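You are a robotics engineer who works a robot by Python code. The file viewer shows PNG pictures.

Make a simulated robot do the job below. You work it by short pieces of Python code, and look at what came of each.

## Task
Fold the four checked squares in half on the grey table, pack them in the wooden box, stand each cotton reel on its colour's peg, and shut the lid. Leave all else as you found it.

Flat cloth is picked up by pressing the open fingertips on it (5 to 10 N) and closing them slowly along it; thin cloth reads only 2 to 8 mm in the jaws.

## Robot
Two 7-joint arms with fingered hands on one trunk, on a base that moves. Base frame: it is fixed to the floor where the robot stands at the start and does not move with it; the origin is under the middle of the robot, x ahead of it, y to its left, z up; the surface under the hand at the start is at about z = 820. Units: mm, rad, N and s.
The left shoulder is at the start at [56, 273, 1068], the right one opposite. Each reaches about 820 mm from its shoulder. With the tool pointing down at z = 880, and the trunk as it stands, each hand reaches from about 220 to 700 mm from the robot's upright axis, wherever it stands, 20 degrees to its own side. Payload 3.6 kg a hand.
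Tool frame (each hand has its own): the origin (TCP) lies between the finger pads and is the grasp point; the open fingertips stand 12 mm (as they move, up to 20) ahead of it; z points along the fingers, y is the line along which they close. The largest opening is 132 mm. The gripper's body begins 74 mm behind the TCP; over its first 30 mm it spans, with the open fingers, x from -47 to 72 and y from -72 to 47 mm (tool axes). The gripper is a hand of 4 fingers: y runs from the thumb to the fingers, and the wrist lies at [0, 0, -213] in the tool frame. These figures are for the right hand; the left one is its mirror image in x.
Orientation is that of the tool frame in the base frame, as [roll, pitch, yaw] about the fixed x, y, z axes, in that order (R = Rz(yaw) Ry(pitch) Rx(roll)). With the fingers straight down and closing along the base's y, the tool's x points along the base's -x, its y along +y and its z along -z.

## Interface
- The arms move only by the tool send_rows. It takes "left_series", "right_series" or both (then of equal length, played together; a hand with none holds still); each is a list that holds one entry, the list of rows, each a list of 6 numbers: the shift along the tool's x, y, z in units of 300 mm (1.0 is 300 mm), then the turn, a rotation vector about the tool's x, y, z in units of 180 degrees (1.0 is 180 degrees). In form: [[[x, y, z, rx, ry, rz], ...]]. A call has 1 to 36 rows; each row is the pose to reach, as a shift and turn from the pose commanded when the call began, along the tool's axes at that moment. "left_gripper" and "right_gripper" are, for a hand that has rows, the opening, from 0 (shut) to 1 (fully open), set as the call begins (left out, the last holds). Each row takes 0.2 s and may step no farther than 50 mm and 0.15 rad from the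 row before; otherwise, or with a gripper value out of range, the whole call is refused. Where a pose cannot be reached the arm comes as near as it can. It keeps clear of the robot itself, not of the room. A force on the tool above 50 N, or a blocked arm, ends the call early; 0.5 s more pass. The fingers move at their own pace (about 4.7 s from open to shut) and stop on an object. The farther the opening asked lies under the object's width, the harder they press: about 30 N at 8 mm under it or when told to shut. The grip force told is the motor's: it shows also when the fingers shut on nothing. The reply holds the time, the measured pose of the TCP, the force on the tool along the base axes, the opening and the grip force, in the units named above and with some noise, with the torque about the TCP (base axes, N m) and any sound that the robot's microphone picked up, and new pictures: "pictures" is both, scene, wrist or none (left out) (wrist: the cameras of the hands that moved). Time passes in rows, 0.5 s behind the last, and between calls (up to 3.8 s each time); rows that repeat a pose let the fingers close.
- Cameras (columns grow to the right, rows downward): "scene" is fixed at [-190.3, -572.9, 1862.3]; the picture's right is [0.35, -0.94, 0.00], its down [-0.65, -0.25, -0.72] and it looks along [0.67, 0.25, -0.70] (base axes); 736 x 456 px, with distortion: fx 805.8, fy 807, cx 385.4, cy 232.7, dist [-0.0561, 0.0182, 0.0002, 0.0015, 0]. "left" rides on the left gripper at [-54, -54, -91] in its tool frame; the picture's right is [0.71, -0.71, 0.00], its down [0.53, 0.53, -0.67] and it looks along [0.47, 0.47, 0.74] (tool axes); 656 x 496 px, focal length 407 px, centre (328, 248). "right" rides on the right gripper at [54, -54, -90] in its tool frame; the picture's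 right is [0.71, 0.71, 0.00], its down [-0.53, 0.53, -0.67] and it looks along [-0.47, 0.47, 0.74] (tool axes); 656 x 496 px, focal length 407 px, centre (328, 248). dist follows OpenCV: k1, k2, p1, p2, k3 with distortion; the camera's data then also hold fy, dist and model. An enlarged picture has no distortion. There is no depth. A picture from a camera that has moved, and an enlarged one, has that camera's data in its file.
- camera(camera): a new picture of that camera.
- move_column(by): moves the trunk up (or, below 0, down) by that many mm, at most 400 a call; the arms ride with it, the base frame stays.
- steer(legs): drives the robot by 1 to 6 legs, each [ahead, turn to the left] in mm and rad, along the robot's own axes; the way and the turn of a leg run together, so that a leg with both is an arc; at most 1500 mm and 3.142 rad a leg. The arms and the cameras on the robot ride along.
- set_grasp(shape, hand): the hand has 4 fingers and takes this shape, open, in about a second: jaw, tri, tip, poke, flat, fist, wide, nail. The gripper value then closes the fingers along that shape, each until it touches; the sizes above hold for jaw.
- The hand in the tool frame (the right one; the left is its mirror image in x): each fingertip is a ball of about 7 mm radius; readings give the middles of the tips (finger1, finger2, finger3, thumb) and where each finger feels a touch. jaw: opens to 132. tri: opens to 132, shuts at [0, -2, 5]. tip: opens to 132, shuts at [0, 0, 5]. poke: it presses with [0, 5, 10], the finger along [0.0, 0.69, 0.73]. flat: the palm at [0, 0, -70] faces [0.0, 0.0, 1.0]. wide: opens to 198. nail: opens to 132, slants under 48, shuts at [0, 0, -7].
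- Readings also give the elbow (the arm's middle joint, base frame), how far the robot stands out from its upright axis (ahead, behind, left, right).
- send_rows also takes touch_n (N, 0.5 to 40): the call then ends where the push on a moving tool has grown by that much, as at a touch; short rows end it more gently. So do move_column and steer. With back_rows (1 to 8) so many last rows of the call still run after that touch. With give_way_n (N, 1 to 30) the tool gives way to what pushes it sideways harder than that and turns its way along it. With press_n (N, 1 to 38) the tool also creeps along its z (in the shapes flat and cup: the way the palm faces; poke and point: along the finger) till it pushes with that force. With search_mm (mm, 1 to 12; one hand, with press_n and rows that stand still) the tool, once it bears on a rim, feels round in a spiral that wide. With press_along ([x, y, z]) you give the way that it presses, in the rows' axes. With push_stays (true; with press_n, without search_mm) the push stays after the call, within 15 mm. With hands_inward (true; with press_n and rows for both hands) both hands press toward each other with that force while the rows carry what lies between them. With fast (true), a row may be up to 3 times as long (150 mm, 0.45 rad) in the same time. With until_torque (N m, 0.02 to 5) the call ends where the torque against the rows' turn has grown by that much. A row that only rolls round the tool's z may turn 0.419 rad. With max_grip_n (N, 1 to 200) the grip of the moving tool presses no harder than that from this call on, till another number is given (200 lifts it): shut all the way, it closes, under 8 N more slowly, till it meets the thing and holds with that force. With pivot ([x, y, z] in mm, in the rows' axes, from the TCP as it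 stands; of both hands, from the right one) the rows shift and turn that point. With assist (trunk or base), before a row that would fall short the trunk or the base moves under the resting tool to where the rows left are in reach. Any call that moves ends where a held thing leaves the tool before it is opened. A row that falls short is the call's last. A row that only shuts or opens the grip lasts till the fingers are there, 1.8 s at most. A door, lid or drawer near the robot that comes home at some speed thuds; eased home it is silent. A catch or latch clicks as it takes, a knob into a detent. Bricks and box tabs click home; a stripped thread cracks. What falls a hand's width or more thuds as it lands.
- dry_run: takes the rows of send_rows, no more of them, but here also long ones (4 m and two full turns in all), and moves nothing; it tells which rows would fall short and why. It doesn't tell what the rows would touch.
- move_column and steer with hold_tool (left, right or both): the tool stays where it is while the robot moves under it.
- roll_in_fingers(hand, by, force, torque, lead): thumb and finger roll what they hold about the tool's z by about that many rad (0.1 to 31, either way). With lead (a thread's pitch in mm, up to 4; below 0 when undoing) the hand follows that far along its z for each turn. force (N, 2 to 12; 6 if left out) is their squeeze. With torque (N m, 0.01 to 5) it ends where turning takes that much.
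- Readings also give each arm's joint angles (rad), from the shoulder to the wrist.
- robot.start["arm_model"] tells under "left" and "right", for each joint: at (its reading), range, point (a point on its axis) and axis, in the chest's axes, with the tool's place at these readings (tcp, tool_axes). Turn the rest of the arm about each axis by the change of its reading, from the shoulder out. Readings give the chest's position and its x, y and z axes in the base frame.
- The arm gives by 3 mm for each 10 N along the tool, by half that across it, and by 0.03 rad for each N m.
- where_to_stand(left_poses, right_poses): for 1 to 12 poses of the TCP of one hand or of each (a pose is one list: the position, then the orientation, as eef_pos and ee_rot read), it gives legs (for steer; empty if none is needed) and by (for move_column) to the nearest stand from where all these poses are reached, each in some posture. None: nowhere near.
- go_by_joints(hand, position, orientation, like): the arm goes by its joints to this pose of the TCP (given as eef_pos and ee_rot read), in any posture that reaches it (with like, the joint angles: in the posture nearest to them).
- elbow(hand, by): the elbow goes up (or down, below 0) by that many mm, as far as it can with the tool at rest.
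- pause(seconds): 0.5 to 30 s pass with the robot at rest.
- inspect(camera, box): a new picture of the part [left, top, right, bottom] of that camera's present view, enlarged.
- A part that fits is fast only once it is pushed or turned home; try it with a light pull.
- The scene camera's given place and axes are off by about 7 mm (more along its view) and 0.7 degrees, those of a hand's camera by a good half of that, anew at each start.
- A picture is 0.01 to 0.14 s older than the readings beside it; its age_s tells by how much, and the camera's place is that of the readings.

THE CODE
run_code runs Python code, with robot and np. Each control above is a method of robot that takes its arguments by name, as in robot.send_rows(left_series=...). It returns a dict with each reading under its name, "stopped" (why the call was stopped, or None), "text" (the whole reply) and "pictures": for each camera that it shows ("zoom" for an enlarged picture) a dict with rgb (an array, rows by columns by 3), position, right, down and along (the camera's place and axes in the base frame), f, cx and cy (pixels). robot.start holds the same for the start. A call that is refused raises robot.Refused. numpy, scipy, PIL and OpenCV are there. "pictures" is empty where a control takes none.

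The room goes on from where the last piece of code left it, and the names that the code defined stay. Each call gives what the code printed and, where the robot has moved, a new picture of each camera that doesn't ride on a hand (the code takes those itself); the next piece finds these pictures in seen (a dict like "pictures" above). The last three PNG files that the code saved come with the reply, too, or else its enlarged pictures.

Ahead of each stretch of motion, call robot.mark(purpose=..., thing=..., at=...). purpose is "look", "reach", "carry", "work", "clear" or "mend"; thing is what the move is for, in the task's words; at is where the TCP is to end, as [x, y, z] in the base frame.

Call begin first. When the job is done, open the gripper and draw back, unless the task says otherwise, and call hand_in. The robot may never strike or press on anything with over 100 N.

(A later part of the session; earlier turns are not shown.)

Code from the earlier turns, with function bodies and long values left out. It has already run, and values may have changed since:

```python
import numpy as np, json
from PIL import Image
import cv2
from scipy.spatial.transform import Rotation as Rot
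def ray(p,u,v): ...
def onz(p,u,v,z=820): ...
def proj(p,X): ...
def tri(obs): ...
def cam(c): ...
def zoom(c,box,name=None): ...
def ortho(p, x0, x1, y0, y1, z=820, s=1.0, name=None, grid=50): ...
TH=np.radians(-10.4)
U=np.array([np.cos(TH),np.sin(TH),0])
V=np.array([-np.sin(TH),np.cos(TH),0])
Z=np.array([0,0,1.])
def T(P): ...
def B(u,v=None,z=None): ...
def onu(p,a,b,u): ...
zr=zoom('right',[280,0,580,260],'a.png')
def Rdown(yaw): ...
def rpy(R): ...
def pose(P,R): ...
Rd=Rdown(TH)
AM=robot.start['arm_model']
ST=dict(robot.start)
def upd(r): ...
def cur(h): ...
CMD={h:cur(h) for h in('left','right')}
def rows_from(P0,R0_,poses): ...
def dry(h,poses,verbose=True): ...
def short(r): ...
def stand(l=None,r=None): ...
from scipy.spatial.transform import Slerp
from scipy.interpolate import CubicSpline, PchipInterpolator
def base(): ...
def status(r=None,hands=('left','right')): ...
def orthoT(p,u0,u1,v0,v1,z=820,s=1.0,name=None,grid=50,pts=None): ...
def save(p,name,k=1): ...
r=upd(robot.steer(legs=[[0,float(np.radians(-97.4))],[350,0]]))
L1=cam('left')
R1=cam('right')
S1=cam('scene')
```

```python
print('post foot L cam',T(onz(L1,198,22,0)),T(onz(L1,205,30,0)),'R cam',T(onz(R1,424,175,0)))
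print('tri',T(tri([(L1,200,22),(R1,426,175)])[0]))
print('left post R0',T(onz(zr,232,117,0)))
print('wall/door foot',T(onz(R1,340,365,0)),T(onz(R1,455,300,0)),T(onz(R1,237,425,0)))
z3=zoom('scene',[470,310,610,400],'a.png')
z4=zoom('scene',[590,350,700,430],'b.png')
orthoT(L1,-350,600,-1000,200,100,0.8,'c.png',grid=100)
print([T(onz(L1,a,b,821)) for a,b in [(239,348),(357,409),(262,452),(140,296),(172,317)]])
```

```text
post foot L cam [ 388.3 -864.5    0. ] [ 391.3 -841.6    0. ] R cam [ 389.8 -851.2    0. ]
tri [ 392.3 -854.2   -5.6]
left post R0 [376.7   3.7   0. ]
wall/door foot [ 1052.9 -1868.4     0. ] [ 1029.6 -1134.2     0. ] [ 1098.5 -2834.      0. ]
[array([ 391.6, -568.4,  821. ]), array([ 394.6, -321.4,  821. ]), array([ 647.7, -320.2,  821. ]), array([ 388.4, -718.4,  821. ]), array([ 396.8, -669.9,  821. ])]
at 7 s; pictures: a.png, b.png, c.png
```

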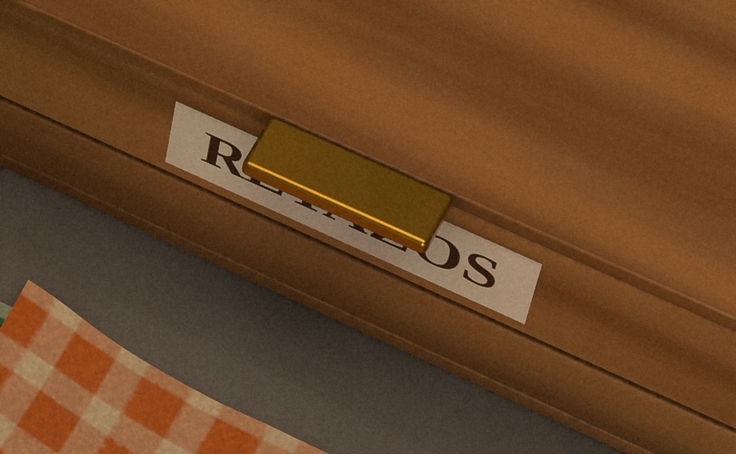

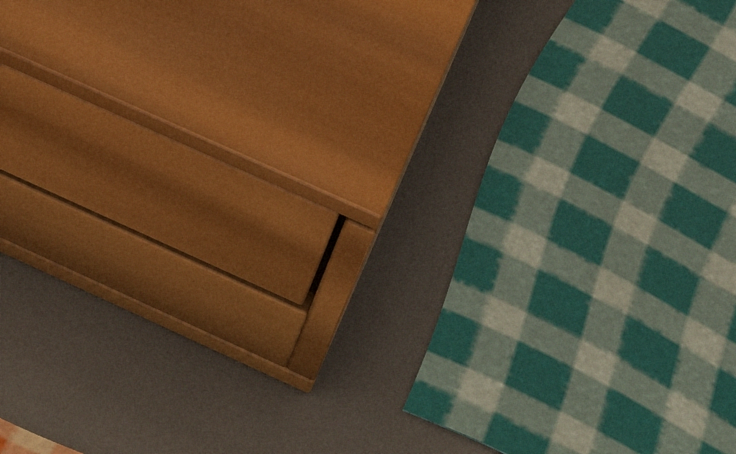

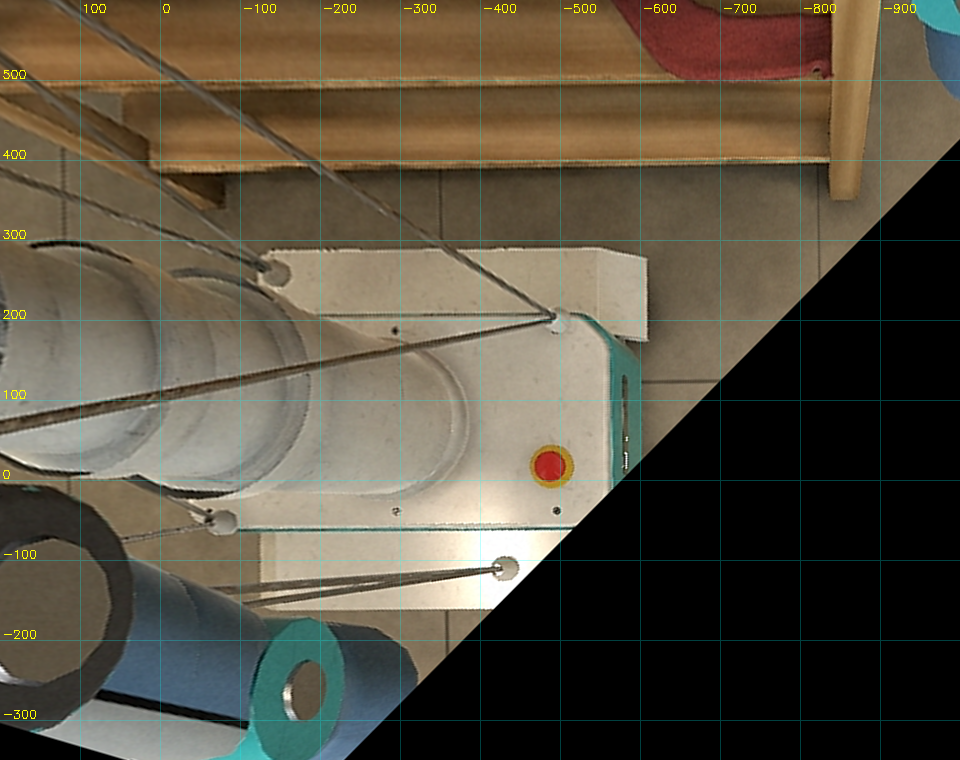

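```python
RT=np.stack([U,V,Z],1)   # table axes -> base axes
def Rt(yaw=0,pitch=0,az=0):
    """tool orientation (base frame). yaw: direction of tool y, degrees from +u, fingers down; then the fingers lean by pitch degrees toward the azimuth az."""
    y=np.array([np.cos(np.radians(yaw)),np.sin(np.radians(yaw)),0]);z=np.array([0,0,-1.]);M=np.stack([np.cross(y,z),y,z],1)
    a=np.array([np.cos(np.radians(az)),np.sin(np.radians(az)),0])
    return RT@Rot.from_rotvec(np.cross(z,a)*np.radians(pitch)).as_matrix()@M
def plan(ways,step=40,rstep=0.13,ease=True,start=None,smooth=True,nmin=1):
    """ways: {hand:[(P,R),...]} equal lengths; returns {hand:[(P,R) rows]}"""
    hs=list(ways);W={h:[(start[h] if start else cur(h))]+list(ways[h]) for h in hs};n=len(W[hs[0]])
    d=np.zeros(n)
    for i in range(1,n):
        d[i]=d[i-1]+max(1e-3,max(max(np.linalg.norm(W[h][i][0]-W[h][i-1][0])/step,Rot.from_matrix(W[h][i-1][1].T@W[h][i][1]).magnitude()/rstep) for h in hs))
    F={h:((PchipInterpolator(d,np.array([w[0] for w in W[h]])) if smooth and n>2 else (lambda s,h=h:np.stack([np.interp(s,d,[w[0][k] for w in W[h]]) for k in range(3)],-1))),Slerp(d,Rot.from_matrix(np.array([w[1] for w in W[h]])))) for h in hs}
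    s=np.linspace(0,d[-1],400);c=np.zeros(399)
    for h in hs:
        Pp=F[h][0](s);Rr=F[h][1](s)
        c=np.maximum(c,np.maximum(np.linalg.norm(np.diff(Pp,axis=0),axis=1)/step,(Rr[:-1].inv()*Rr[1:]).magnitude()/rstep))
    c=np.r_[0,np.cumsum(c+1e-9)]
    N=max(nmin,int(np.ceil(c[-1]+(1.0 if ease and c[-1]>1.2 else 0))))
    w=np.ones(N)
    if ease and N>=3: w[0]=w[-1]=0.5
    ss=np.clip(np.interp(np.cumsum(w)/w.sum()*c[-1],c,s),0,d[-1])
    return {h:[(F[h][0](np.array([x]))[0],F[h][1]([x]).as_matrix()[0]) for x in ss] for h in hs}
def dryp(pl,start=None):
    n=len(next(iter(pl.values())));idx=list(range(n)) if n<=36 else sorted(set(np.linspace(0,n-1,36).round().astype(int)))
    r=robot.dry_run(**{h+'_series':[rows_from(*cur(h),[pl[h][i] for i in idx])] for h in pl})
    t=' | '.join(l for l in r['text'].split('\n') if 'fingertips' not in l)
    return t
def run(pl,grip=None,hold=0,check=True,**kw):
    pl={h:list(v)+[v[-1]]*hold for h,v in pl.items()}
    if check:
        t=dryp(pl)
        if 'fall short' in t: raise RuntimeError('dry run: '+t)
    n=len(next(iter(pl.values())));r=None
    k=int(np.ceil(n/36));m=int(np.ceil(n/k));ref={h:cur(h) for h in pl}
    for i in range(0,n,m):
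        a={h+'_series':[rows_from(*ref[h],pl[h][i:i+m])] for h in pl}
        if grip is not None and i==0:
            for h in pl:
                g=grip.get(h) if isinstance(grip,dict) else grip
                if g is not None: a[h+'_gripper']=float(np.clip(g/132,0,1))
        r=upd(robot.send_rows(**a,**kw))
        if r.get('stopped'): break
        ref={h:pl[h][min(i+m,n)-1] for h in pl}
    return r
def go(left=None,right=None,step=40,rstep=0.13,ease=True,smooth=True,nmin=1,**kw):
    ways={h:w for h,w in(('left',left),('right',right)) if w}
    return run(plan(ways,step,rstep,ease,None,smooth,nmin),**kw)
# own arm model
def fk(h,q):
    m=AM[h];P=np.array(m['tcp'],float);R=np.array(m['tool_axes'],float).T
    pts=[np.array(p,float) for p in m['point']]
    for i in range(6,-1,-1):
        a=np.array(m['axis'][i],float);Q=Rot.from_rotvec(a/np.linalg.norm(a)*(q[i]-m['at'][i])).as_matrix();o=np.array(m['point'][i],float)
        P=o+Q@(P-o);R=Q@R
        for j in range(i+1,7): pts[j]=o+Q@(pts[j]-o)
    return P,R,pts
def chest(): return np.array(ST['chest position'],float),np.array(ST['chest axes'],float).T
c,C=chest();P,R,pts=fk('left',ST['left_joint angles']);print(c+C@P,ST['left_eef_pos'],np.round(C@R-cur('left')[1],3).max(),[T(c+C@p) for p in pts])
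r=upd(robot.set_grasp(shape='poke',hand='left'));print(ST['left_fingertips'])
HU,HZ=937.,893.
def lidpt(th,ru,rz,v):  # a point that rides with the lid; ru, rz: its place when shut
    a=np.radians(th);du,dz=ru-HU,rz-HZ
    return B(HU+du*np.cos(a)+dz*np.sin(a),v,HZ-du*np.sin(a)+dz*np.cos(a))
for az in (0,20,35):
  for pit in (30,40):
    R_=Rt(az,pit,az)
    w=[(B(400,-780,1080),Rt(0,10,0)),(B(590,-560,980),R_),(B(640,-425,878),R_),(B(670,-420,878),R_)]+[(lidpt(t,671,884,-420)-5*R_[:,2],R_) for t in range(10,100,12)]
    print(az,pit,dryp(plan({'left':w}))[:300])
```

```text
[-120.5 -758.6 1057.4] [-120.9, -759.1, 1056.1] 0.001 [array([ 271.2, -388.2, 1039.5]), array([ 330.1, -406.7, 1068.2]), array([ 326. , -487.4, 1115.4]), array([ 287.4, -675. , 1224.4]), array([ 206.1, -721.2, 1248.9]), array([  17.2, -768.2, 1270.3]), array([  17.5, -768.1, 1215.4])]
[[-16.9, -0.1, -23.7], [-0.8, 18.5, -24.1], [16.8, 0.2, -23.9], [-0.5, 2.6, 4.0]]
0 30 left hand would fall short: row 19, 20, 21, 22, 23, 24, 25, 26, 27, 28, 29, 30, 31, 32, 33, 34, 35, 36 (row 19: joint 2, 4 at its end (1 is at the shoulder); short by 9.0 mm and 0.0 rad; another posture of the arm reaches the last pose; with assist the robot looks for a place from which the rows are
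0 40 left hand would fall short: row 16, 17, 18, 19, 20, 21, 22, 23, 24, 25, 26, 27, 28, 29, 30, 31, 32, 33, 34, 35, 36 (row 16: joint 1, 6 at its end (1 is at the shoulder); short by 3.0 mm and 0.0 rad; another posture of the arm reaches the last pose; with assist the robot looks for a place from which 
20 30 left hand would fall short: row 17, 18, 19, 20, 21, 22, 23, 24, 25, 26, 27, 28, 29, 30, 31, 32, 33, 34, 35, 36 (row 17: joint 1, 3, 6 at its end (1 is at the shoulder); short by 39.0 mm and 0.052 rad; another posture of the arm reaches the last pose; with assist the robot looks for a place from whic
20 40 left hand would fall short: row 17, 18, 19, 20, 21, 22, 23, 24, 25, 26, 27, 28, 29, 30, 31, 32, 33, 34, 35, 36 (row 17: joint 1, 3, 6 at its end (1 is at the shoulder); short by 33.0 mm and 0.052 rad; another posture of the arm reaches the last pose; with assist the robot looks for a place from whic
35 30 left hand would fall short: row 17, 18, 19, 20, 21, 22, 23, 24, 25, 26, 27, 28, 29, 30, 31, 32, 33, 34, 35, 36 (row 17: joint 1, 3, 6 at its end (1 is at the shoulder); short by 34.0 mm and 0.07 rad; another posture of the arm reaches the last pose; with assist the robot looks for a place from which
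35 40 left hand would fall short: row 17, 18, 19, 20, 21, 22, 23, 24, 25, 26, 27, 28, 29, 30, 31, 32, 33, 34, 35, 36 (row 17: joint 3, 6 at its end (1 is at the shoulder); short by 30.0 mm and 0.07 rad; another posture of the arm reaches the last pose; with assist the robot looks for a place from which th
at 9 s; pictures: scene
```

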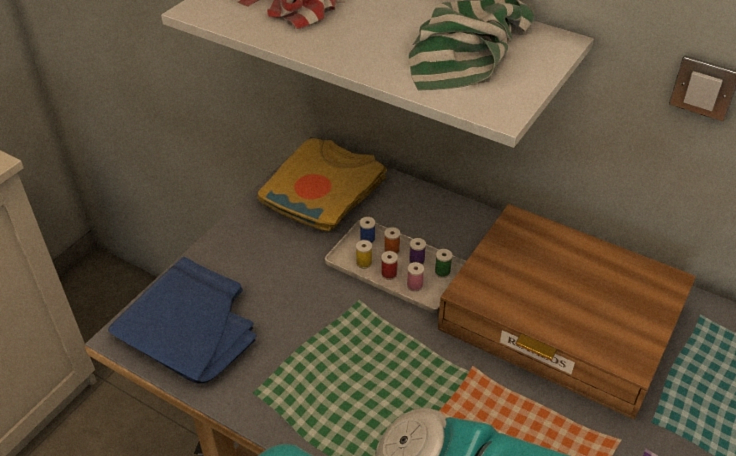

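```python
def rotm(a,t):
    x,y,z=a;c,s=np.cos(t),np.sin(t);k=1-c
    return np.array([[c+x*x*k,x*y*k-z*s,x*z*k+y*s],[y*x*k+z*s,c+y*y*k,y*z*k-x*s],[z*x*k-y*s,z*y*k+x*s,c+z*z*k]])
MOD={}
for h in('left','right'):
    m=AM[h];ax=np.array(m['axis'],float);ax/=np.linalg.norm(ax,axis=1)[:,None]
    u_,_,vt=np.linalg.svd(np.array(m['tool_axes'],float).T)
    MOD[h]=dict(ax=ax,pt=np.array(m['point'],float),at=np.array(m['at']),tcp=np.array(m['tcp'],float),R=u_@vt,lo=np.array(m['range'])[:,0],hi=np.array(m['range'])[:,1])
def fkj(h,q):
    m=MOD[h];Q=np.eye(3);t=np.zeros(3);A=np.empty((7,3));O=np.empty((7,3))
    for i in range(7):
        A[i]=Q@m['ax'][i];O[i]=Q@m['pt'][i]+t
        Ri=rotm(m['ax'][i],q[i]-m['at'][i]);t=t+Q@(m['pt'][i]-Ri@m['pt'][i]);Q=Q@Ri
    P=Q@m['tcp']+t
    return P,Q@m['R'],np.vstack([np.cross(A,P-O).T/300,A.T]),O
def rv(M):
    w=np.array([M[2,1]-M[1,2],M[0,2]-M[2,0],M[1,0]-M[0,1]])/2;s=np.linalg.norm(w);c=(np.trace(M)-1)/2
    return w if s<1e-9 else w/s*np.arctan2(s,c)
def ik(h,P,R,q,it=60,center=0.0):
    m=MOD[h];q=np.array(q,float);mid=(m['lo']+m['hi'])/2;half=(m['hi']-m['lo'])/2
    for k in range(it):
        p,r_,J,O=fkj(h,q);e=np.r_[(P-p)/300,rv(R@r_.T)];n=np.linalg.norm(e)
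        if n<1e-3 and (center==0 or k>it*0.6): break
        if n>0.4:e=e*0.4/n
        free=np.ones(7)
        for _ in range(2):
            Jf=J*free;Ji=Jf.T@np.linalg.inv(Jf@Jf.T+1e-3*np.eye(6));dq=Ji@e
            if center and k<=it*0.6:
                x=(q-mid)/half;g=-center*x**7*free;dq=dq+g-np.linalg.pinv(Jf)@(Jf@g)
            bad=((q+dq>m['hi']-.02)&(dq>0))|((q+dq<m['lo']+.02)&(dq<0))
            if not bad.any():break
            free[bad]=0
        q=np.clip(q+dq,m['lo']+.02,m['hi']-.02)
    p,r_,J,O=fkj(h,q)
    return q,np.linalg.norm(P-p)+300*np.linalg.norm(rv(R@r_.T)),O
def chest_at(u,v,hd,dz=0):
    a=np.radians(hd)+TH;Q=rotm([0,0,1],a)
    return B(u,v,0)+Q@np.array([19,0,1039.5+dz]),Q@rotm([0,1,0],0.084)
def follow(h,poses,q,ch,center=0.3):
    c,C=ch;out=[]
    for P,R in poses:
        q,e,O=ik(h,C.T@(P-c),C.T@R,q,25,center);out.append((q,e,T(c+C@O[3])))
    return out
def margin(h,q): m=MOD[h];return float(np.minimum(q-m['lo'],m['hi']-q).min())
rng=np.random.default_rng(0)
def sols(h,P,R,ch,n=30):
    c,C=ch;m=MOD[h];out=[]
    for i in range(n):
        q,e,O=ik(h,C.T@(P-c),C.T@R,rng.uniform(m['lo'],m['hi']),90,0.3)
        if e<2 and not any(np.abs(q-o[0]).max()<0.5 for o in out): out.append((q,T(c+C@O[3])))
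    return out
import time;t0=time.time()
R_=Rt(0,30,0)
arc=[(B(640,-420,878),R_),(B(670,-420,878),R_)]+[(lidpt(t,671,884,-420)-5*R_[:,2],R_) for t in range(8,97,8)]
for st in [(55,-350,-89.7),(55,-250,-89.7),(55,-150,-89.7),(20,-330,-60),(10,-320,-45),(10,-320,-30)]:
    ch=chest_at(*st);print('stand',st)
    for q,el in sols('left',*arc[0],ch,25):
        f=follow('left',arc,q,ch)
        print('  ',np.round(q,2).tolist(),el,'maxerr',round(max(x[1] for x in f),1),'margin',round(min(margin('left',x[0]) for x in f),2),'end elbow',f[-1][2])
print(time.time()-t0)
```

```text
stand (55, -350, -89.7)
stand (55, -250, -89.7)
   [-0.94, 1.24, 1.04, 2.49, -2.03, 1.86, -1.25] [ 622.3 -145.8 1034.3] maxerr 32.0 margin 0.02 end elbow [ 599.6 -348.7 1198.3]
   [-0.92, 1.24, 1.04, 2.49, 1.11, -1.86, 1.89] [ 622.3 -146.2 1031.8] maxerr 38.3 margin 0.02 end elbow [ 599.7 -348.5 1198.2]
stand (55, -150, -89.7)
   [1.52, -0.04, 1.67, 2.33, -1.29, -1.35, -0.42] [ 266.9 -508.   991.8] maxerr 34.4 margin 0.19 end elbow [ 562.9 -347.8 1220.2]
   [1.3, 2.14, -1.47, 2.33, -1.86, 1.45, -1.01] [ 623.2 -163.9 1163.4] maxerr 46.5 margin 0.19 end elbow [ 588.5 -273.8 1202.6]
   [-0.69, 1.62, 0.74, 2.24, 1.2, -1.75, 2.05] [ 647.1 -154.4 1080.7] maxerr 65.9 margin 0.02 end elbow [ 592.4 -226.  1217.9]
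   [1.32, 2.14, -1.48, 2.33, 1.27, -1.46, 2.13] [ 623.6 -163.7 1162.3] maxerr 46.7 margin 0.19 end elbow [ 589.4 -272.7 1201.7]
   [1.85, 0.05, 1.96, 2.32, 1.78, 1.0, 2.63] [ 260.6 -512.1 1091.4] maxerr 251.8 margin 0.05 end elbow [ 535.7 -404.4 1194.7]
   [0.56, 2.22, -0.83, 2.31, 1.39, -1.25, 2.18] [ 599.6 -180.9 1211.6] maxerr 46.7 margin 0.2 end elbow [ 589.4 -272.7 1201.7]
   [-0.71, 1.62, 0.75, 2.24, -1.94, 1.74, -1.09] [ 646.9 -154.4 1083. ] maxerr 46.6 margin 0.02 end elbow [ 589.5 -272.7 1201.5]
   [2.05, 0.15, 2.13, 2.32, -1.39, -0.75, -0.57] [ 272.7 -500.7 1158.8] maxerr 34.4 margin 0.19 end elbow [ 562.9 -347.8 1220.2]
stand (20, -330, -60)
   [1.55, 1.81, -1.58, 2.29, -1.95, 1.44, -1.21] [ 574.5 -144.6 1142. ] maxerr 55.5 margin 0.18 end elbow [ 557.  -326.4 1200.6]
   [-0.51, 2.2, 0.39, 2.18, -1.79, 1.18, -1.16] [ 543.8 -166.8 1202.4] maxerr 88.1 margin 0.02 end elbow [ 540.5 -294.5 1189.2]
   [-0.52, 2.2, 0.4, 2.18, 1.35, -1.19, 1.98] [ 544.8 -165.9 1200.5] maxerr 97.7 margin 0.07 end elbow [ 543.7 -263.5 1198.5]
   [2.0, -0.23, 2.08, 2.28, 1.86, 1.01, 2.43] [ 280.3 -554.9 1101.2] maxerr 125.6 margin 0.06 end elbow [ 539.7 -410.9 1145.7]
   [1.36, -0.33, 1.37, 2.29, -1.15, -1.59, -0.49] [ 299.4 -532.   934.2] maxerr 55.6 margin 0.07 end elbow [ 553.9 -336.5 1200.2]
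   [1.97, -0.25, 2.05, 2.29, -1.28, -1.04, -0.7] [ 279.7 -555.7 1093.2] maxerr 55.6 margin 0.15 end elbow [ 553.9 -336.5 1200.2]
   [0.74, 1.74, -0.67, 2.27, 1.19, -1.57, 1.88] [ 581.6 -137.3 1101.9] maxerr 55.6 margin 0.21 end elbow [ 559.1 -320.6 1199.8]
   [1.08, 1.79, -1.05, 2.28, -1.94, 1.5, -1.23] [ 578.1 -140.5 1123.5] maxerr 55.5 margin 0.18 end elbow [ 557.  -326.4 1200.6]
stand (10, -320, -45)
   [1.69, 1.32, -1.63, 1.97, 1.23, -1.41, 1.85] [ 549.9 -140.8 1137.1] maxerr 125.1 margin 0.31 end elbow [ 513.6 -259.1 1198.7]
   [1.69, 1.32, -1.63, 1.97, -1.91, 1.41, -1.29] [ 550.1 -140.5 1136.2] maxerr 126.6 margin 0.31 end elbow [ 515.6 -262.2 1192.4]
   [2.19, -0.37, 2.31, 1.95, 1.65, 0.85, 2.75] [ 256.  -475.3 1123.6] maxerr 1241.0 margin 0.02 end elbow [ 464.7 -363.7 1172.8]
   [1.03, -0.31, 0.73, 1.95, -0.95, -1.85, -0.04] [ 320.7 -407.3  866.6] maxerr 124.9 margin 0.09 end elbow [ 503.7 -299.7 1183.5]
stand (10, -320, -30)
   [1.76, 0.89, -1.63, 1.63, -1.87, 1.34, -1.44] [ 503.9 -139.9 1129.5] maxerr 201.5 margin 0.38 end elbow [ 465.2 -218.8 1188.7]
   [1.03, -0.25, 0.34, 1.6, -0.67, -1.9, 0.3] [ 341.9 -320.5  869.6] maxerr 197.3 margin 0.11 end elbow [ 451.  -266.6 1166. ]
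   [1.74, 0.89, -1.6, 1.63, 1.26, -1.36, 1.69] [ 504.9 -138.9 1125.3] maxerr 195.8 margin 0.24 end elbow [ 459.6 -218.2 1200.6]
4.72884202003479
at 9 s; pictures: none, as the robot has not moved
```

```python
for dz in (100,150,200,250):
  for pit in (25,35):
    R_=Rt(0,pit,0)
    arc=[(B(640,-420,878),R_),(B(670,-420,878),R_)]+[(lidpt(t,671,884,-420)-5*R_[:,2],R_) for t in range(8,97,8)]
    ch=chest_at(55,-350,-89.7,dz);print('dz',dz,'pit',pit)
    for q,el in sols('left',*arc[0],ch,20):
        f=follow('left',arc,q,ch)
        if q[5]>0: print('  ',np.round(q,2).tolist(),el,'maxerr',round(max(x[1] for x in f),1),'margin',round(min(margin('left',x[0]) for x in f),2),'end elbow',f[-1][2])
    st={'left':(cur('left')[0]+dz*Z,cur('left')[1])}
    pl=plan({'left':[(B(400,-780,1080),Rt(0,10,0)),(B(590,-560,980),R_)]+arc},start=st)
    f=follow('left',pl['left'],ST['left_joint angles'],ch)
    print('   from now: maxerr',round(max(x[1] for x in f),1),[round(margin('left',x[0]),2) for x in f[::4]])
```

```text
dz 100 pit 25
   from now: maxerr 725.5 [0.42, 0.46, 0.43, 0.36, 0.05, 0.02, 0.02, 0.02, 0.02]
dz 100 pit 35
   from now: maxerr 693.3 [0.42, 0.46, 0.43, 0.33, 0.02, 0.02, 0.02, 0.02, 0.02]
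dz 150 pit 25
   [1.16, 0.34, 2.34, 2.48, 2.56, 1.51, 2.01] [ 408.7 -671.9 1050.9] maxerr 0.0 margin 0.03 end elbow [ 598.9 -530.6 1317.5]
   [1.9, 1.23, 2.55, 2.44, 2.73, 0.87, 0.9] [ 569.8 -586.6 1306.9] maxerr 0.1 margin 0.02 end elbow [ 598.9 -530.5 1317.7]
   [-0.93, 0.59, 0.67, 2.47, -2.57, 1.59, -1.7] [ 494.  -136.  1065.2] maxerr 0.0 margin 0.05 end elbow [ 638.2 -294.8 1224.4]
   [0.82, 2.27, -2.08, 2.49, -2.81, 0.79, -0.45] [ 603.6 -331.6 1341.4] maxerr 1042.6 margin 0.02 end elbow [ 623.9 -401.1 1324.4]
   from now: maxerr 1371.1 [0.43, 0.5, 0.5, 0.39, 0.04, 0.02, 0.06, 0.02, 0.05]
dz 150 pit 35
   from now: maxerr 1284.8 [0.43, 0.5, 0.5, 0.37, 0.02, 0.02, 0.02, 0.02, 0.02]
dz 200 pit 25
   [-0.93, 0.61, 0.5, 2.36, -2.7, 1.45, -1.63] [ 496.4 -138.6 1113.4] maxerr 0.0 margin 0.11 end elbow [ 634.7 -277.9 1250.2]
   from now: maxerr 788.0 [0.43, 0.54, 0.56, 0.42, 0.11, 0.02, 0.02, 0.03, 0.02, 0.19]
dz 200 pit 35
   from now: maxerr 301.2 [0.43, 0.54, 0.56, 0.42, 0.07, 0.02, 0.02, 0.05, 0.24, 0.31]
dz 250 pit 25
   [-0.93, 0.74, 0.29, 2.23, -2.78, 1.28, -1.45] [ 524.3 -152.1 1177.8] maxerr 0.0 margin 0.08 end elbow [ 630.4 -266.7 1279.3]
   [-0.97, 1.63, -0.23, 2.23, -2.84, 0.94, -0.44] [ 643.2 -319.5 1326. ] maxerr 251.3 margin 0.02 end elbow [ 593.3 -471.3 1445.6]
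   from now: maxerr 226.3 [0.43, 0.58, 0.59, 0.46, 0.17, 0.06, 0.02, 0.11, 0.02, 0.23]
dz 250 pit 35
   from now: maxerr 470.7 [0.43, 0.58, 0.59, 0.46, 0.14, 0.03, 0.07, 0.09, 0.27, 0.33]
at 9 s; pictures: none, as the robot has not moved
```

```python
def shelf_clear(h,q,ch):
    c,C=ch;P,R,J,O=fkj(h,q);pts=[T(c+C@x) for x in (O[1],O[3],O[5],P)]
    best=1e9
    for (a,b),rad in zip([(0,1),(1,2),(2,3)],(55,48,45)):
        for s in np.linspace(0,1,9):
            x=pts[a]*(1-s)+pts[b]*s
            if (a,b)==(2,3) and s>0.85: continue
            d=np.maximum(0,np.maximum(np.array([705,-318,1205])-x,x-np.array([995,295,1232])))
            best=min(best,np.linalg.norm(d)-rad)
    return best
def arcposes(p0,p1,az=0,v=-420):
    R0_=Rt(az,p0,az);out=[(B(640,v,878),R0_),(B(670,v,878),R0_)]
    for t in range(8,97,8):
        R_=Rt(az,p0+(p1-p0)*t/96,az);out.append((lidpt(t,671,884,v)-5*R_[:,2],R_))
    return out
def carry(P,R,ch0,ch1):
    Q=ch1[1]@ch0[1].T;return ch1[0]+Q@(P-ch0[0]),Q@R
t0=time.time()
for st in [(55,-200,-90),(55,-150,-90),(55,-100,-90),(55,-350,-65),(55,-450,-65),(55,-550,-65),(30,-350,-50),(30,-450,-50),(30,-550,-50),(30,-650,-50),(40,-550,-30),(40,-650,-30)]:
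  for dz in (0,100,200):
    ch=chest_at(*st,dz);arc=arcposes(30,42)
    s0=carry(*cur('left'),chest(),ch)
    mid=(s0[0]+arc[0][0])/2;mid=T(mid);mid[2]=1050;mid[1]-=80
    pl=plan({'left':[(B(mid),Rt(0,15,0)),arc[0]]},start={'left':s0},step=50,rstep=.2)
    f0=follow('left',pl['left'],ST['left_joint angles'],ch)
    f=follow('left',arc,f0[-1][0],ch)
    print(st,dz,'err',round(max(x[1] for x in f0+f),1),'margin',round(min(margin('left',x[0]) for x in f0+f),2),'shelf',round(min(shelf_clear('left',x[0],ch) for x in f)),'q0',np.round(f[0][0],1).tolist(),'qe',np.round(f[-1][0],1).tolist())
print(time.time()-t0)
```

```text
(55, -200, -90) 0 err 0.0 margin 0.06 shelf -23 q0 [1.0, 2.3, -1.3, 2.5, -1.9, 1.3, -1.0] qe [0.5, 2.1, -0.4, 0.8, -1.7, 1.4, -2.4]
(55, -200, -90) 100 err 0.0 margin 0.08 shelf 19 q0 [0.8, 2.1, -1.4, 2.4, -2.2, 1.1, -0.7] qe [1.1, 2.2, -1.2, 1.2, -1.7, 1.2, -2.1]
(55, -200, -90) 200 err 0.0 margin 0.18 shelf 30 q0 [0.5, 1.8, -1.3, 2.2, -2.4, 1.1, -0.5] qe [0.9, 2.2, -1.4, 1.3, -1.7, 0.9, -1.9]
(55, -150, -90) 0 err 0.0 margin 0.18 shelf -9 q0 [1.1, 2.2, -1.3, 2.3, -1.8, 1.4, -1.0] qe [-0.6, 2.2, 0.3, 0.4, -1.4, 1.3, -2.5]
(55, -150, -90) 100 err 0.0 margin 0.22 shelf 9 q0 [0.9, 2.0, -1.4, 2.3, -2.1, 1.3, -0.8] qe [0.8, 2.0, -0.9, 1.0, -1.8, 1.3, -2.1]
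(55, -150, -90) 200 err 0.0 margin 0.31 shelf 21 q0 [0.7, 1.7, -1.4, 2.1, -2.3, 1.2, -0.6] qe [0.7, 2.0, -1.1, 1.2, -1.7, 1.0, -1.9]
(55, -100, -90) 0 err 28.0 margin 0.25 shelf -16 q0 [1.3, 2.0, -1.4, 2.2, -1.8, 1.5, -1.0] qe [-0.6, 2.3, 0.3, 0.5, -1.3, 1.3, -2.4]
(55, -100, -90) 100 err 0.0 margin 0.37 shelf -16 q0 [1.1, 1.8, -1.5, 2.1, -2.0, 1.3, -0.8] qe [1.0, 1.8, -0.7, 0.8, -2.1, 1.4, -2.2]
(55, -100, -90) 200 err 0.0 margin 0.44 shelf 19 q0 [0.9, 1.6, -1.5, 2.0, -2.2, 1.2, -0.7] qe [0.8, 1.9, -1.0, 1.0, -1.9, 1.2, -2.0]
(55, -350, -65) 0 err 0.1 margin 0.02 shelf 0 q0 [2.3, 2.1, -2.4, 2.5, -2.0, 1.6, -1.2] qe [-0.6, 2.3, 0.6, 0.7, -1.4, 1.3, -2.5]
(55, -350, -65) 100 err 0.0 margin 0.06 shelf -16 q0 [1.0, 1.8, -1.4, 2.5, -2.3, 1.3, -0.9] qe [1.1, 1.8, -0.7, 1.2, -2.0, 1.4, -2.2]
(55, -350, -65) 200 err 0.0 margin 0.17 shelf 11 q0 [0.8, 1.6, -1.5, 2.3, -2.5, 1.3, -0.7] qe [0.8, 1.8, -0.8, 1.4, -2.0, 1.2, -2.0]
(55, -450, -65) 0 err 48.6 margin 0.02 shelf -20 q0 [2.1, 2.5, -2.1, 2.5, -2.0, 1.6, -1.6] qe [1.1, 1.9, -0.5, 1.0, -2.0, 1.6, -2.6]
(55, -450, -65) 100 err 137.7 margin 0.02 shelf 15 q0 [2.0, 2.4, -2.5, 2.4, -2.4, 1.3, -1.4] qe [1.2, 2.1, -1.1, 1.3, -1.7, 1.2, -2.3]
(55, -450, -65) 200 err 0.0 margin 0.03 shelf 48 q0 [0.1, 1.8, -1.0, 2.4, -2.8, 1.1, -0.7] qe [1.0, 2.1, -1.2, 1.5, -1.7, 0.9, -2.1]
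(55, -550, -65) 0 err 434.1 margin 0.02 shelf 15 q0 [-0.1, 2.5, -1.2, 2.5, -2.8, 0.1, -0.0] qe [1.2, 2.1, -0.9, 1.0, -1.7, 1.4, -2.7]
(55, -550, -65) 100 err 548.7 margin 0.02 shelf 28 q0 [1.3, 2.5, -2.2, 2.4, -2.6, 0.7, -1.3] qe [1.5, 2.3, -1.4, 1.3, -1.6, 1.1, -2.5]
(55, -550, -65) 200 err 503.1 margin 0.02 shelf 57 q0 [1.7, 2.5, -2.5, 2.3, -2.4, 0.8, -1.5] qe [1.1, 2.3, -1.5, 1.5, -1.5, 0.7, -2.3]
(30, -350, -50) 0 err 32.0 margin 0.31 shelf -3 q0 [1.7, 1.6, -1.6, 2.2, -1.9, 1.4, -1.2] qe [2.0, 1.1, -1.6, 0.5, -1.8, 1.3, -2.5]
(30, -350, -50) 100 err 0.0 margin 0.36 shelf 15 q0 [1.4, 1.4, -1.6, 2.2, -2.2, 1.3, -1.1] qe [1.8, 1.2, -1.6, 0.6, -1.8, 1.2, -2.4]
(30, -350, -50) 200 err 0.0 margin 0.44 shelf 40 q0 [1.2, 1.3, -1.7, 2.0, -2.4, 1.2, -1.0] qe [1.6, 1.3, -1.6, 0.9, -1.8, 1.1, -2.2]
(30, -450, -50) 0 err 0.0 margin 0.11 shelf 9 q0 [1.4, 1.9, -1.5, 2.4, -2.0, 1.3, -1.4] qe [2.0, 1.3, -1.6, 0.4, -1.7, 1.3, -2.7]
(30, -450, -50) 100 err 0.0 margin 0.17 shelf 12 q0 [1.1, 1.8, -1.4, 2.3, -2.3, 1.2, -1.2] qe [1.7, 1.5, -1.4, 0.9, -1.8, 1.2, -2.4]
(30, -450, -50) 200 err 0.0 margin 0.29 shelf 37 q0 [0.8, 1.5, -1.4, 2.2, -2.6, 1.2, -1.0] qe [1.4, 1.5, -1.3, 1.1, -1.9, 1.1, -2.3]
(30, -550, -50) 0 err 0.0 margin 0.03 shelf 17 q0 [1.2, 2.3, -1.4, 2.5, -2.0, 1.0, -1.6] qe [1.9, 1.5, -1.4, 0.6, -1.8, 1.4, -2.8]
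(30, -550, -50) 100 err 0.0 margin 0.03 shelf 17 q0 [0.8, 2.1, -1.4, 2.4, -2.4, 0.9, -1.2] qe [1.4, 1.7, -1.1, 1.0, -1.8, 1.2, -2.6]
(30, -550, -50) 200 err 0.0 margin 0.14 shelf 38 q0 [0.2, 1.8, -0.9, 2.2, -2.7, 1.0, -1.0] qe [0.9, 1.7, -0.8, 1.1, -1.9, 1.0, -2.4]
(30, -650, -50) 0 err 74.1 margin 0.02 shelf 43 q0 [0.5, 2.5, -1.2, 2.4, -1.9, 0.4, -1.7] qe [2.4, 1.7, -2.1, 0.7, -1.6, 1.2, -2.9]
(30, -650, -50) 100 err 65.6 margin 0.02 shelf 46 q0 [1.1, 2.3, -1.9, 2.4, -2.5, 0.6, -1.4] qe [1.4, 1.8, -1.2, 0.9, -1.6, 1.1, -2.8]
(30, -650, -50) 200 err 1.6 margin 0.02 shelf 54 q0 [-0.8, 1.0, 0.4, 2.2, -2.6, 1.1, -2.0] qe [-0.8, 2.1, 0.3, 1.0, -1.1, 0.7, -2.7]
(40, -550, -30) 0 err 46.7 margin 0.21 shelf 34 q0 [1.5, 1.6, -1.5, 2.2, -2.0, 1.3, -1.6] qe [1.9, 1.0, -1.5, 0.4, -1.7, 1.2, -2.8]
(40, -550, -30) 100 err 5.2 margin 0.07 shelf 42 q0 [1.2, 1.5, -1.5, 2.2, -2.3, 1.2, -1.4] qe [1.8, 0.8, -1.5, 0.1, -1.6, 1.1, -2.9]
(40, -550, -30) 200 err 0.0 margin 0.34 shelf 53 q0 [1.0, 1.3, -1.5, 2.0, -2.5, 1.1, -1.3] qe [1.6, 1.0, -1.5, 0.6, -1.7, 0.9, -2.6]
(40, -650, -30) 0 err 44.5 margin 0.08 shelf 52 q0 [1.3, 2.0, -1.4, 2.3, -1.9, 1.1, -1.8] qe [2.0, 1.2, -1.6, 0.5, -1.6, 1.2, -2.9]
(40, -650, -30) 100 err 2.6 margin 0.04 shelf 50 q0 [1.0, 1.8, -1.3, 2.2, -2.3, 0.9, -1.6] qe [1.7, 1.1, -1.4, 0.4, -1.6, 1.1, -3.0]
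(40, -650, -30) 200 err 0.0 margin 0.27 shelf 57 q0 [0.6, 1.6, -1.1, 2.1, -2.6, 0.9, -1.5] qe [1.5, 1.2, -1.4, 0.7, -1.7, 0.9, -2.7]
4.587653398513794
at 9 s; pictures: none, as the robot has not moved
```

```python
X,e=tri([(L1,194,49),(R1,438,192)]);print('low shelf right end',T(X),e)
for st in [(40,-310,-50),(45,-318,-57),(48,-325,-62)]:
  for dz in (150,200):
   for az in (0,15,25):
    ch=chest_at(*st,dz);arc=arcposes(30,40,az)
    s0=carry(*cur('left'),chest(),ch)
    mid=(s0[0]+arc[0][0])/2;mid=T(mid);mid[2]=1050;mid[1]-=80
    pl=plan({'left':[(B(mid),Rt(0,15,0)),arc[0]]},start={'left':s0},step=50,rstep=.2)
    f0=follow('left',pl['left'],ST['left_joint angles'],ch)
    f=follow('left',arc,f0[-1][0],ch)
    print(st,dz,az,'err',round(max(x[1] for x in f0+f),1),'margin',round(min(margin('left',x[0]) for x in f0+f),2),'shelf',round(min(shelf_clear('left',x[0],ch) for x in f)),'q0',np.round(f[0][0],1).tolist(),'qe',np.round(f[-1][0],1).tolist())
zl=zoom('left',[170,0,450,210],'a.png');zr1=zoom('right',[370,0,600,260],'b.png')
```

```text
low shelf right end [ 408.7 -833.7  101.2] [1.8, 1.8]
(40, -310, -50) 150 0 err 0.0 margin 0.43 shelf 27 q0 [1.4, 1.2, -1.7, 2.0, -2.2, 1.3, -1.0] qe [1.7, 1.1, -1.6, 0.6, -1.8, 1.2, -2.3]
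(40, -310, -50) 150 15 err 10.1 margin 0.34 shelf 35 q0 [1.4, 1.2, -1.8, 1.9, -2.1, 1.4, -0.8] qe [1.7, 0.9, -1.7, 0.4, -1.8, 1.3, -2.2]
(40, -310, -50) 150 25 err 34.2 margin 0.41 shelf 37 q0 [1.5, 1.1, -1.8, 1.8, -2.0, 1.4, -0.7] qe [1.7, 0.9, -1.6, 0.4, -1.9, 1.4, -2.0]
(40, -310, -50) 200 0 err 0.0 margin 0.44 shelf 41 q0 [1.3, 1.2, -1.7, 1.9, -2.3, 1.2, -0.9] qe [1.6, 1.1, -1.6, 0.7, -1.8, 1.1, -2.2]
(40, -310, -50) 200 15 err 0.0 margin 0.23 shelf 49 q0 [1.3, 1.1, -1.8, 1.8, -2.2, 1.3, -0.7] qe [1.7, 0.9, -1.6, 0.3, -1.8, 1.2, -2.2]
(40, -310, -50) 200 25 err 20.5 margin 0.19 shelf 51 q0 [1.4, 1.0, -1.8, 1.8, -2.1, 1.4, -0.6] qe [1.7, 0.8, -1.7, 0.2, -1.8, 1.3, -2.0]
(45, -318, -57) 150 0 err 0.0 margin 0.34 shelf 27 q0 [1.2, 1.4, -1.6, 2.2, -2.3, 1.3, -0.9] qe [1.7, 1.4, -1.6, 1.0, -1.8, 1.2, -2.2]
(45, -318, -57) 150 15 err 0.0 margin 0.43 shelf 27 q0 [1.3, 1.4, -1.7, 2.1, -2.2, 1.4, -0.7] qe [1.7, 1.3, -1.7, 0.8, -1.9, 1.3, -2.0]
(45, -318, -57) 150 25 err 0.0 margin 0.38 shelf 27 q0 [1.4, 1.3, -1.7, 2.0, -2.1, 1.4, -0.6] qe [1.7, 1.1, -1.7, 0.6, -1.8, 1.4, -1.9]
(45, -318, -57) 200 0 err 0.0 margin 0.38 shelf 27 q0 [1.1, 1.3, -1.7, 2.1, -2.4, 1.3, -0.8] qe [1.6, 1.4, -1.5, 1.0, -1.9, 1.1, -2.1]
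(45, -318, -57) 200 15 err 0.0 margin 0.44 shelf 27 q0 [1.2, 1.3, -1.7, 2.0, -2.3, 1.3, -0.6] qe [1.6, 1.3, -1.6, 0.9, -1.9, 1.3, -1.9]
(45, -318, -57) 200 25 err 0.0 margin 0.44 shelf 28 q0 [1.3, 1.2, -1.7, 1.9, -2.1, 1.4, -0.5] qe [1.6, 1.2, -1.7, 0.7, -1.9, 1.3, -1.8]
(48, -325, -62) 150 0 err 0.0 margin 0.24 shelf 19 q0 [1.1, 1.6, -1.5, 2.3, -2.4, 1.3, -0.9] qe [1.5, 1.6, -1.3, 1.1, -1.9, 1.3, -2.2]
(48, -325, -62) 150 15 err 0.0 margin 0.31 shelf 17 q0 [1.2, 1.5, -1.6, 2.2, -2.2, 1.4, -0.6] qe [1.7, 1.5, -1.6, 1.0, -1.9, 1.4, -1.9]
(48, -325, -62) 150 25 err 0.0 margin 0.32 shelf 16 q0 [1.3, 1.5, -1.7, 2.1, -2.1, 1.4, -0.5] qe [1.7, 1.4, -1.7, 0.8, -1.9, 1.4, -1.8]
(48, -325, -62) 200 0 err 0.0 margin 0.28 shelf 17 q0 [1.0, 1.5, -1.6, 2.2, -2.5, 1.3, -0.8] qe [1.4, 1.6, -1.3, 1.2, -1.9, 1.2, -2.1]
(48, -325, -62) 200 15 err 0.0 margin 0.36 shelf 16 q0 [1.1, 1.4, -1.7, 2.1, -2.3, 1.4, -0.6] qe [1.6, 1.5, -1.6, 1.1, -1.9, 1.3, -1.8]
(48, -325, -62) 200 25 err 0.0 margin 0.41 shelf 16 q0 [1.1, 1.4, -1.7, 2.0, -2.2, 1.4, -0.5] qe [1.6, 1.4, -1.7, 0.9, -1.9, 1.4, -1.7]
at 9 s; pictures: a.png, b.png
```

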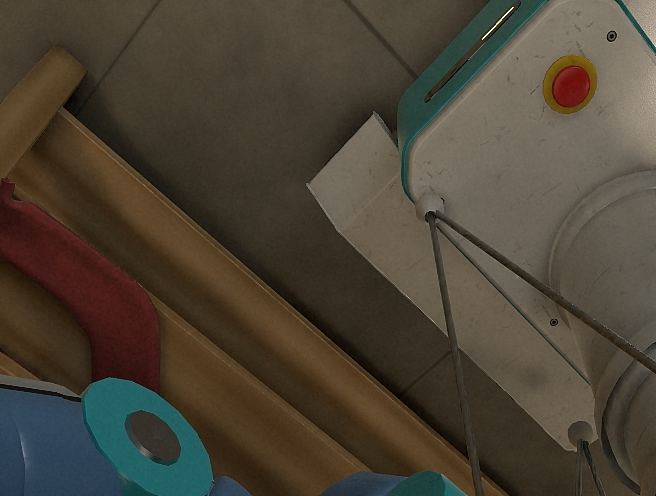

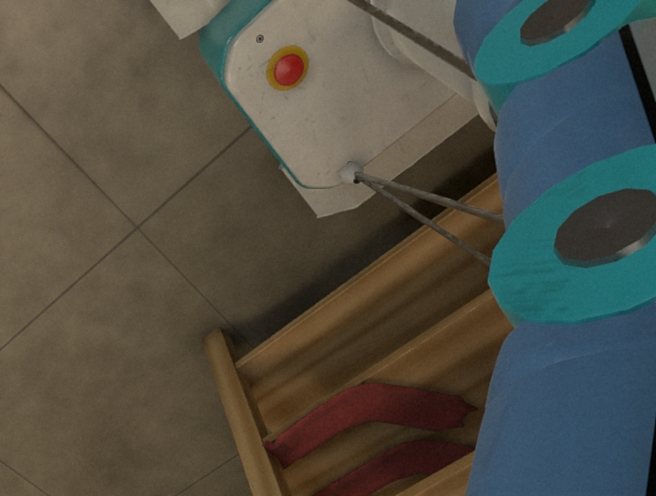

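```python
robot.mark(purpose='reach',thing='lid of the wooden box',at=B(640,-420,880).tolist())
r=upd(robot.steer(legs=[[-40,float(np.radians(38))]]));status(r)
r=upd(robot.move_column(by=190));status(r)
print(ST['chest position'],ST['chest axes'],T(ST['chest position']))
L2=cam('left');R2=cam('right');save(L2,'a.png');save(R2,'b.png')
orthoT(L2,300,1020,-1100,100,820,1.0,'c.png')
```

```text
left P [ 248.6 -683.  1056. ] z [0.0, 0.01, -1.0] y [0.79, 0.62, 0.01] F [0.5 0.3 0.3] gap 0.0 grip 0.1 elbow [ 403.9 -444.6 1223.9] q [2.17, 0.43, -1.35, 1.26, -1.05, 1.69, -0.24]
right P [-117.1 -779.  1116.7] z [0.0, 0.01, -1.0] y [0.78, 0.62, 0.0] F [0.  0.  0.1] gap 131.9 grip 0.0 elbow [-369.2 -658.6 1252. ] q [0.59, 2.32, 0.06, 1.99, -0.65, 1.77, 2.09]
base (array([  26.6, -331. ]), -51.8) t 11.4
left P [ 249.  -682.8 1245.4] z [0.0, 0.0, -1.0] y [0.79, 0.62, 0.0] F [0.3 0.2 0.2] gap 0.0 grip 0.0 elbow [ 395.5 -443.9 1391. ] q [2.02, 0.36, -1.22, 1.19, -1.18, 1.78, -0.26]
right P [-116.6 -779.3 1306.2] z [0.01, 0.0, -1.0] y [0.78, 0.62, 0.01] F [-0.2 -0.2  0.1] gap 131.9 grip 0.1 elbow [-349.7 -609.2 1483. ] q [0.39, 2.52, -0.0, 1.94, -0.56, 1.61, 1.89]
base (array([  26.5, -331.1]), -51.8) t 14.2
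[-35.8, -332.4, 1229.2] [[0.4666, -0.8844, -0.0098], [0.8844, 0.4667, 0.0001], [0.0045, -0.0087, 1.0]] [  24.8 -333.4 1229.2]
at 14 s; pictures: scene, a.png, b.png, c.png
```

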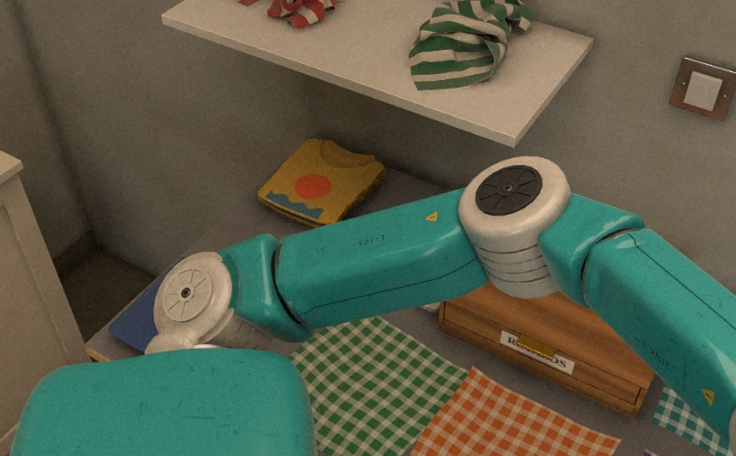

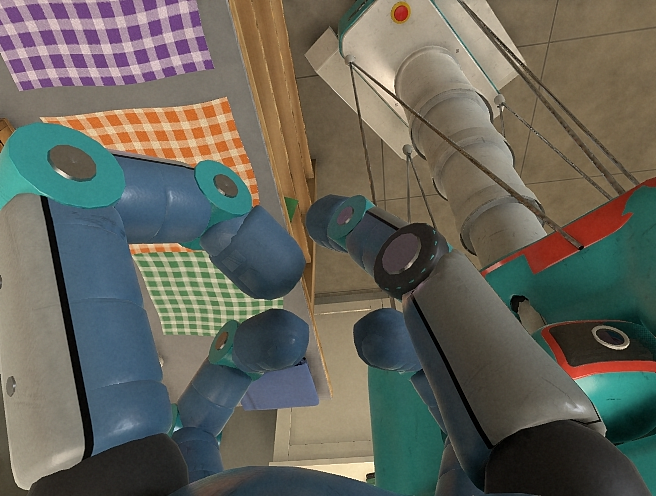

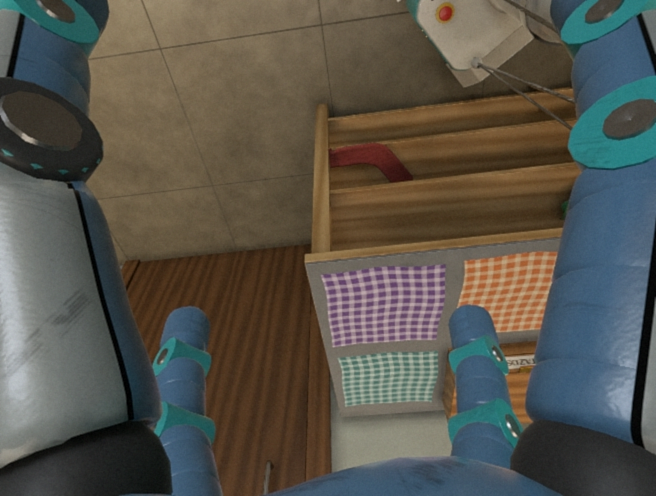

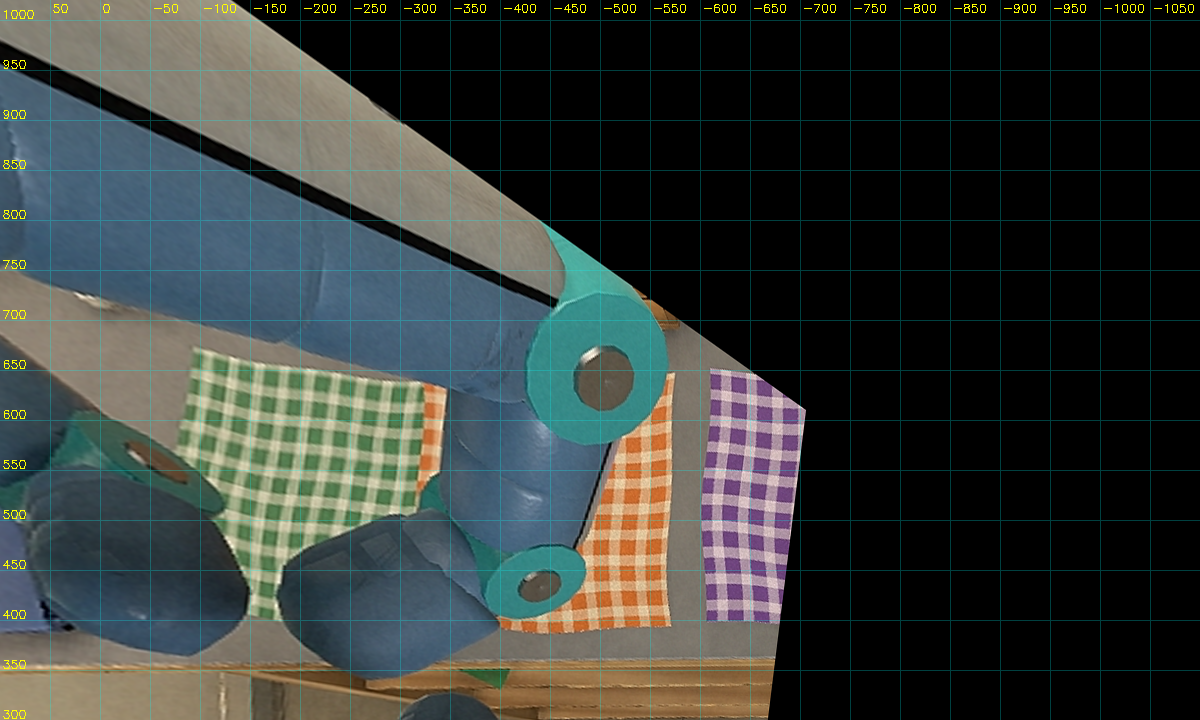

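```python
zr2=zoom('right',[295,235,575,425],'a.png')
orthoT(zr2,300,1020,-1000,-300,820,1.2,'b.png')
ch=chest()
arc=arcposes(30,42,5)
pl=plan({'left':[(B(480,-560,1080),Rt(15,18,10)),(B(610,-425,915),arc[0][1])]+arc})
print(dryp(pl))
f=follow('left',pl['left'],ST['left_joint angles'],ch)
print([round(x[1]) for x in f],min(shelf_clear('left',x[0],ch) for x in f),np.round(f[-1][0],2).tolist())
```

```text
every row is in reach
[0, 0, 0, 0, 0, 0, 0, 0, 0, 0, 0, 0, 0, 0, 0, 0, 0, 0, 0, 0, 0, 0, 0, 0, 0, 0, 0, 0, 0] 40.930869913327115 [1.56, 1.01, -1.6, 0.44, -1.77, 1.09, -2.3]
at 14 s; pictures: scene, a.png, b.png
```

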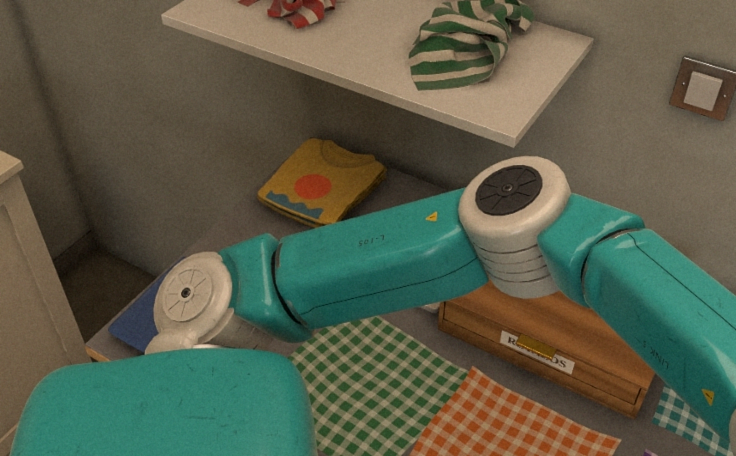

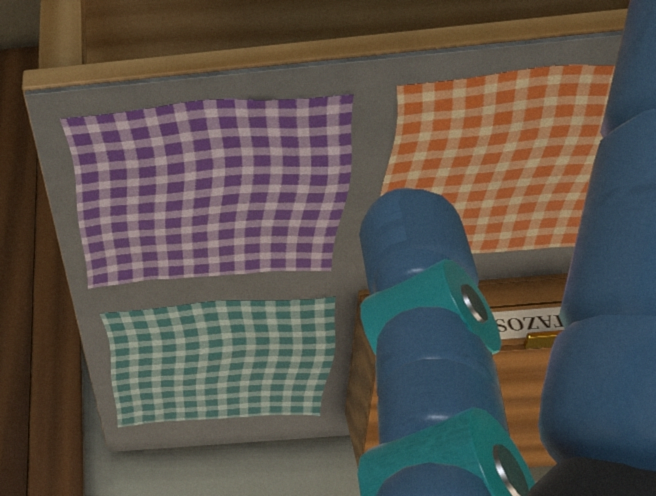

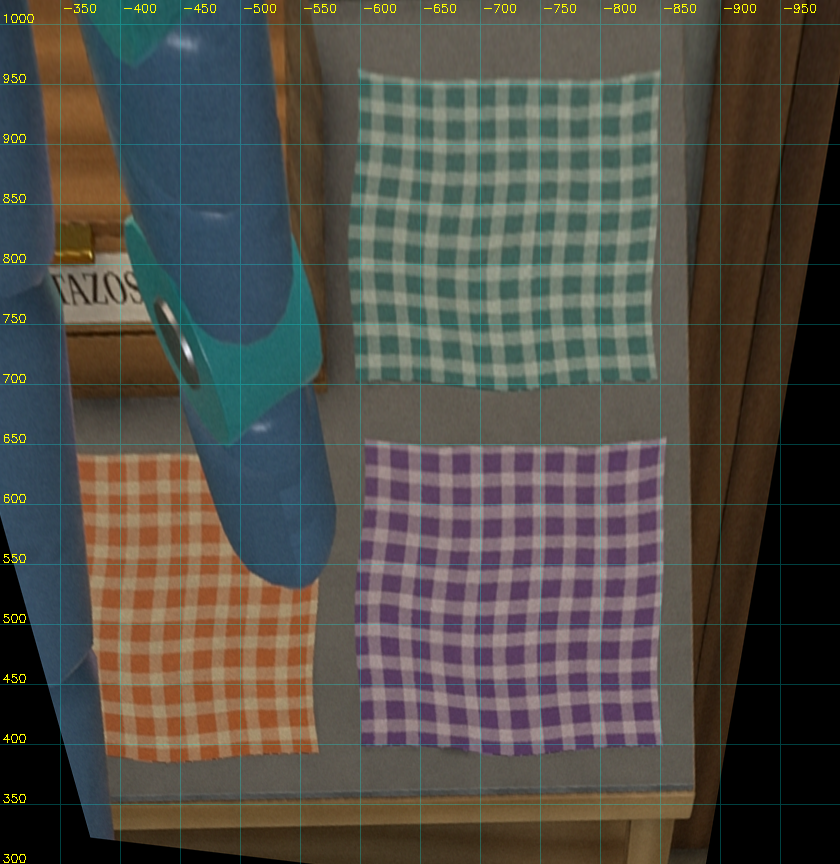

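```python
robot.mark(purpose='reach',thing='lid of the wooden box',at=B(615,-422,900).tolist())
r=go(left=[(B(470,-570,1080),Rt(15,18,10)),(B(615,-422,900),arc[0][1])]);status(r,['left'])
L3=cam('left');save(L3,'a.png',1.5);S3=cam('scene')
print(ST['left_fingertips'])
```

```text
left P [ 614.2 -422.   902.4] z [0.5, 0.04, -0.87] y [0.86, 0.07, 0.5] F [ 0.3  0.4 -0.4] gap 0.0 grip 0.1 elbow [ 580.5 -199.5 1246.9] q [1.27, 1.22, -1.74, 2.0, -2.25, 1.31, -0.87]
base (array([  26.5, -331.1]), -51.8) t 18.6
[[-19.2, -0.2, -26.6], [-0.3, 18.8, -26.4], [19.0, -0.4, -27.2], [-0.4, 0.8, 5.2]]
at 19 s; pictures: scene, a.png
```

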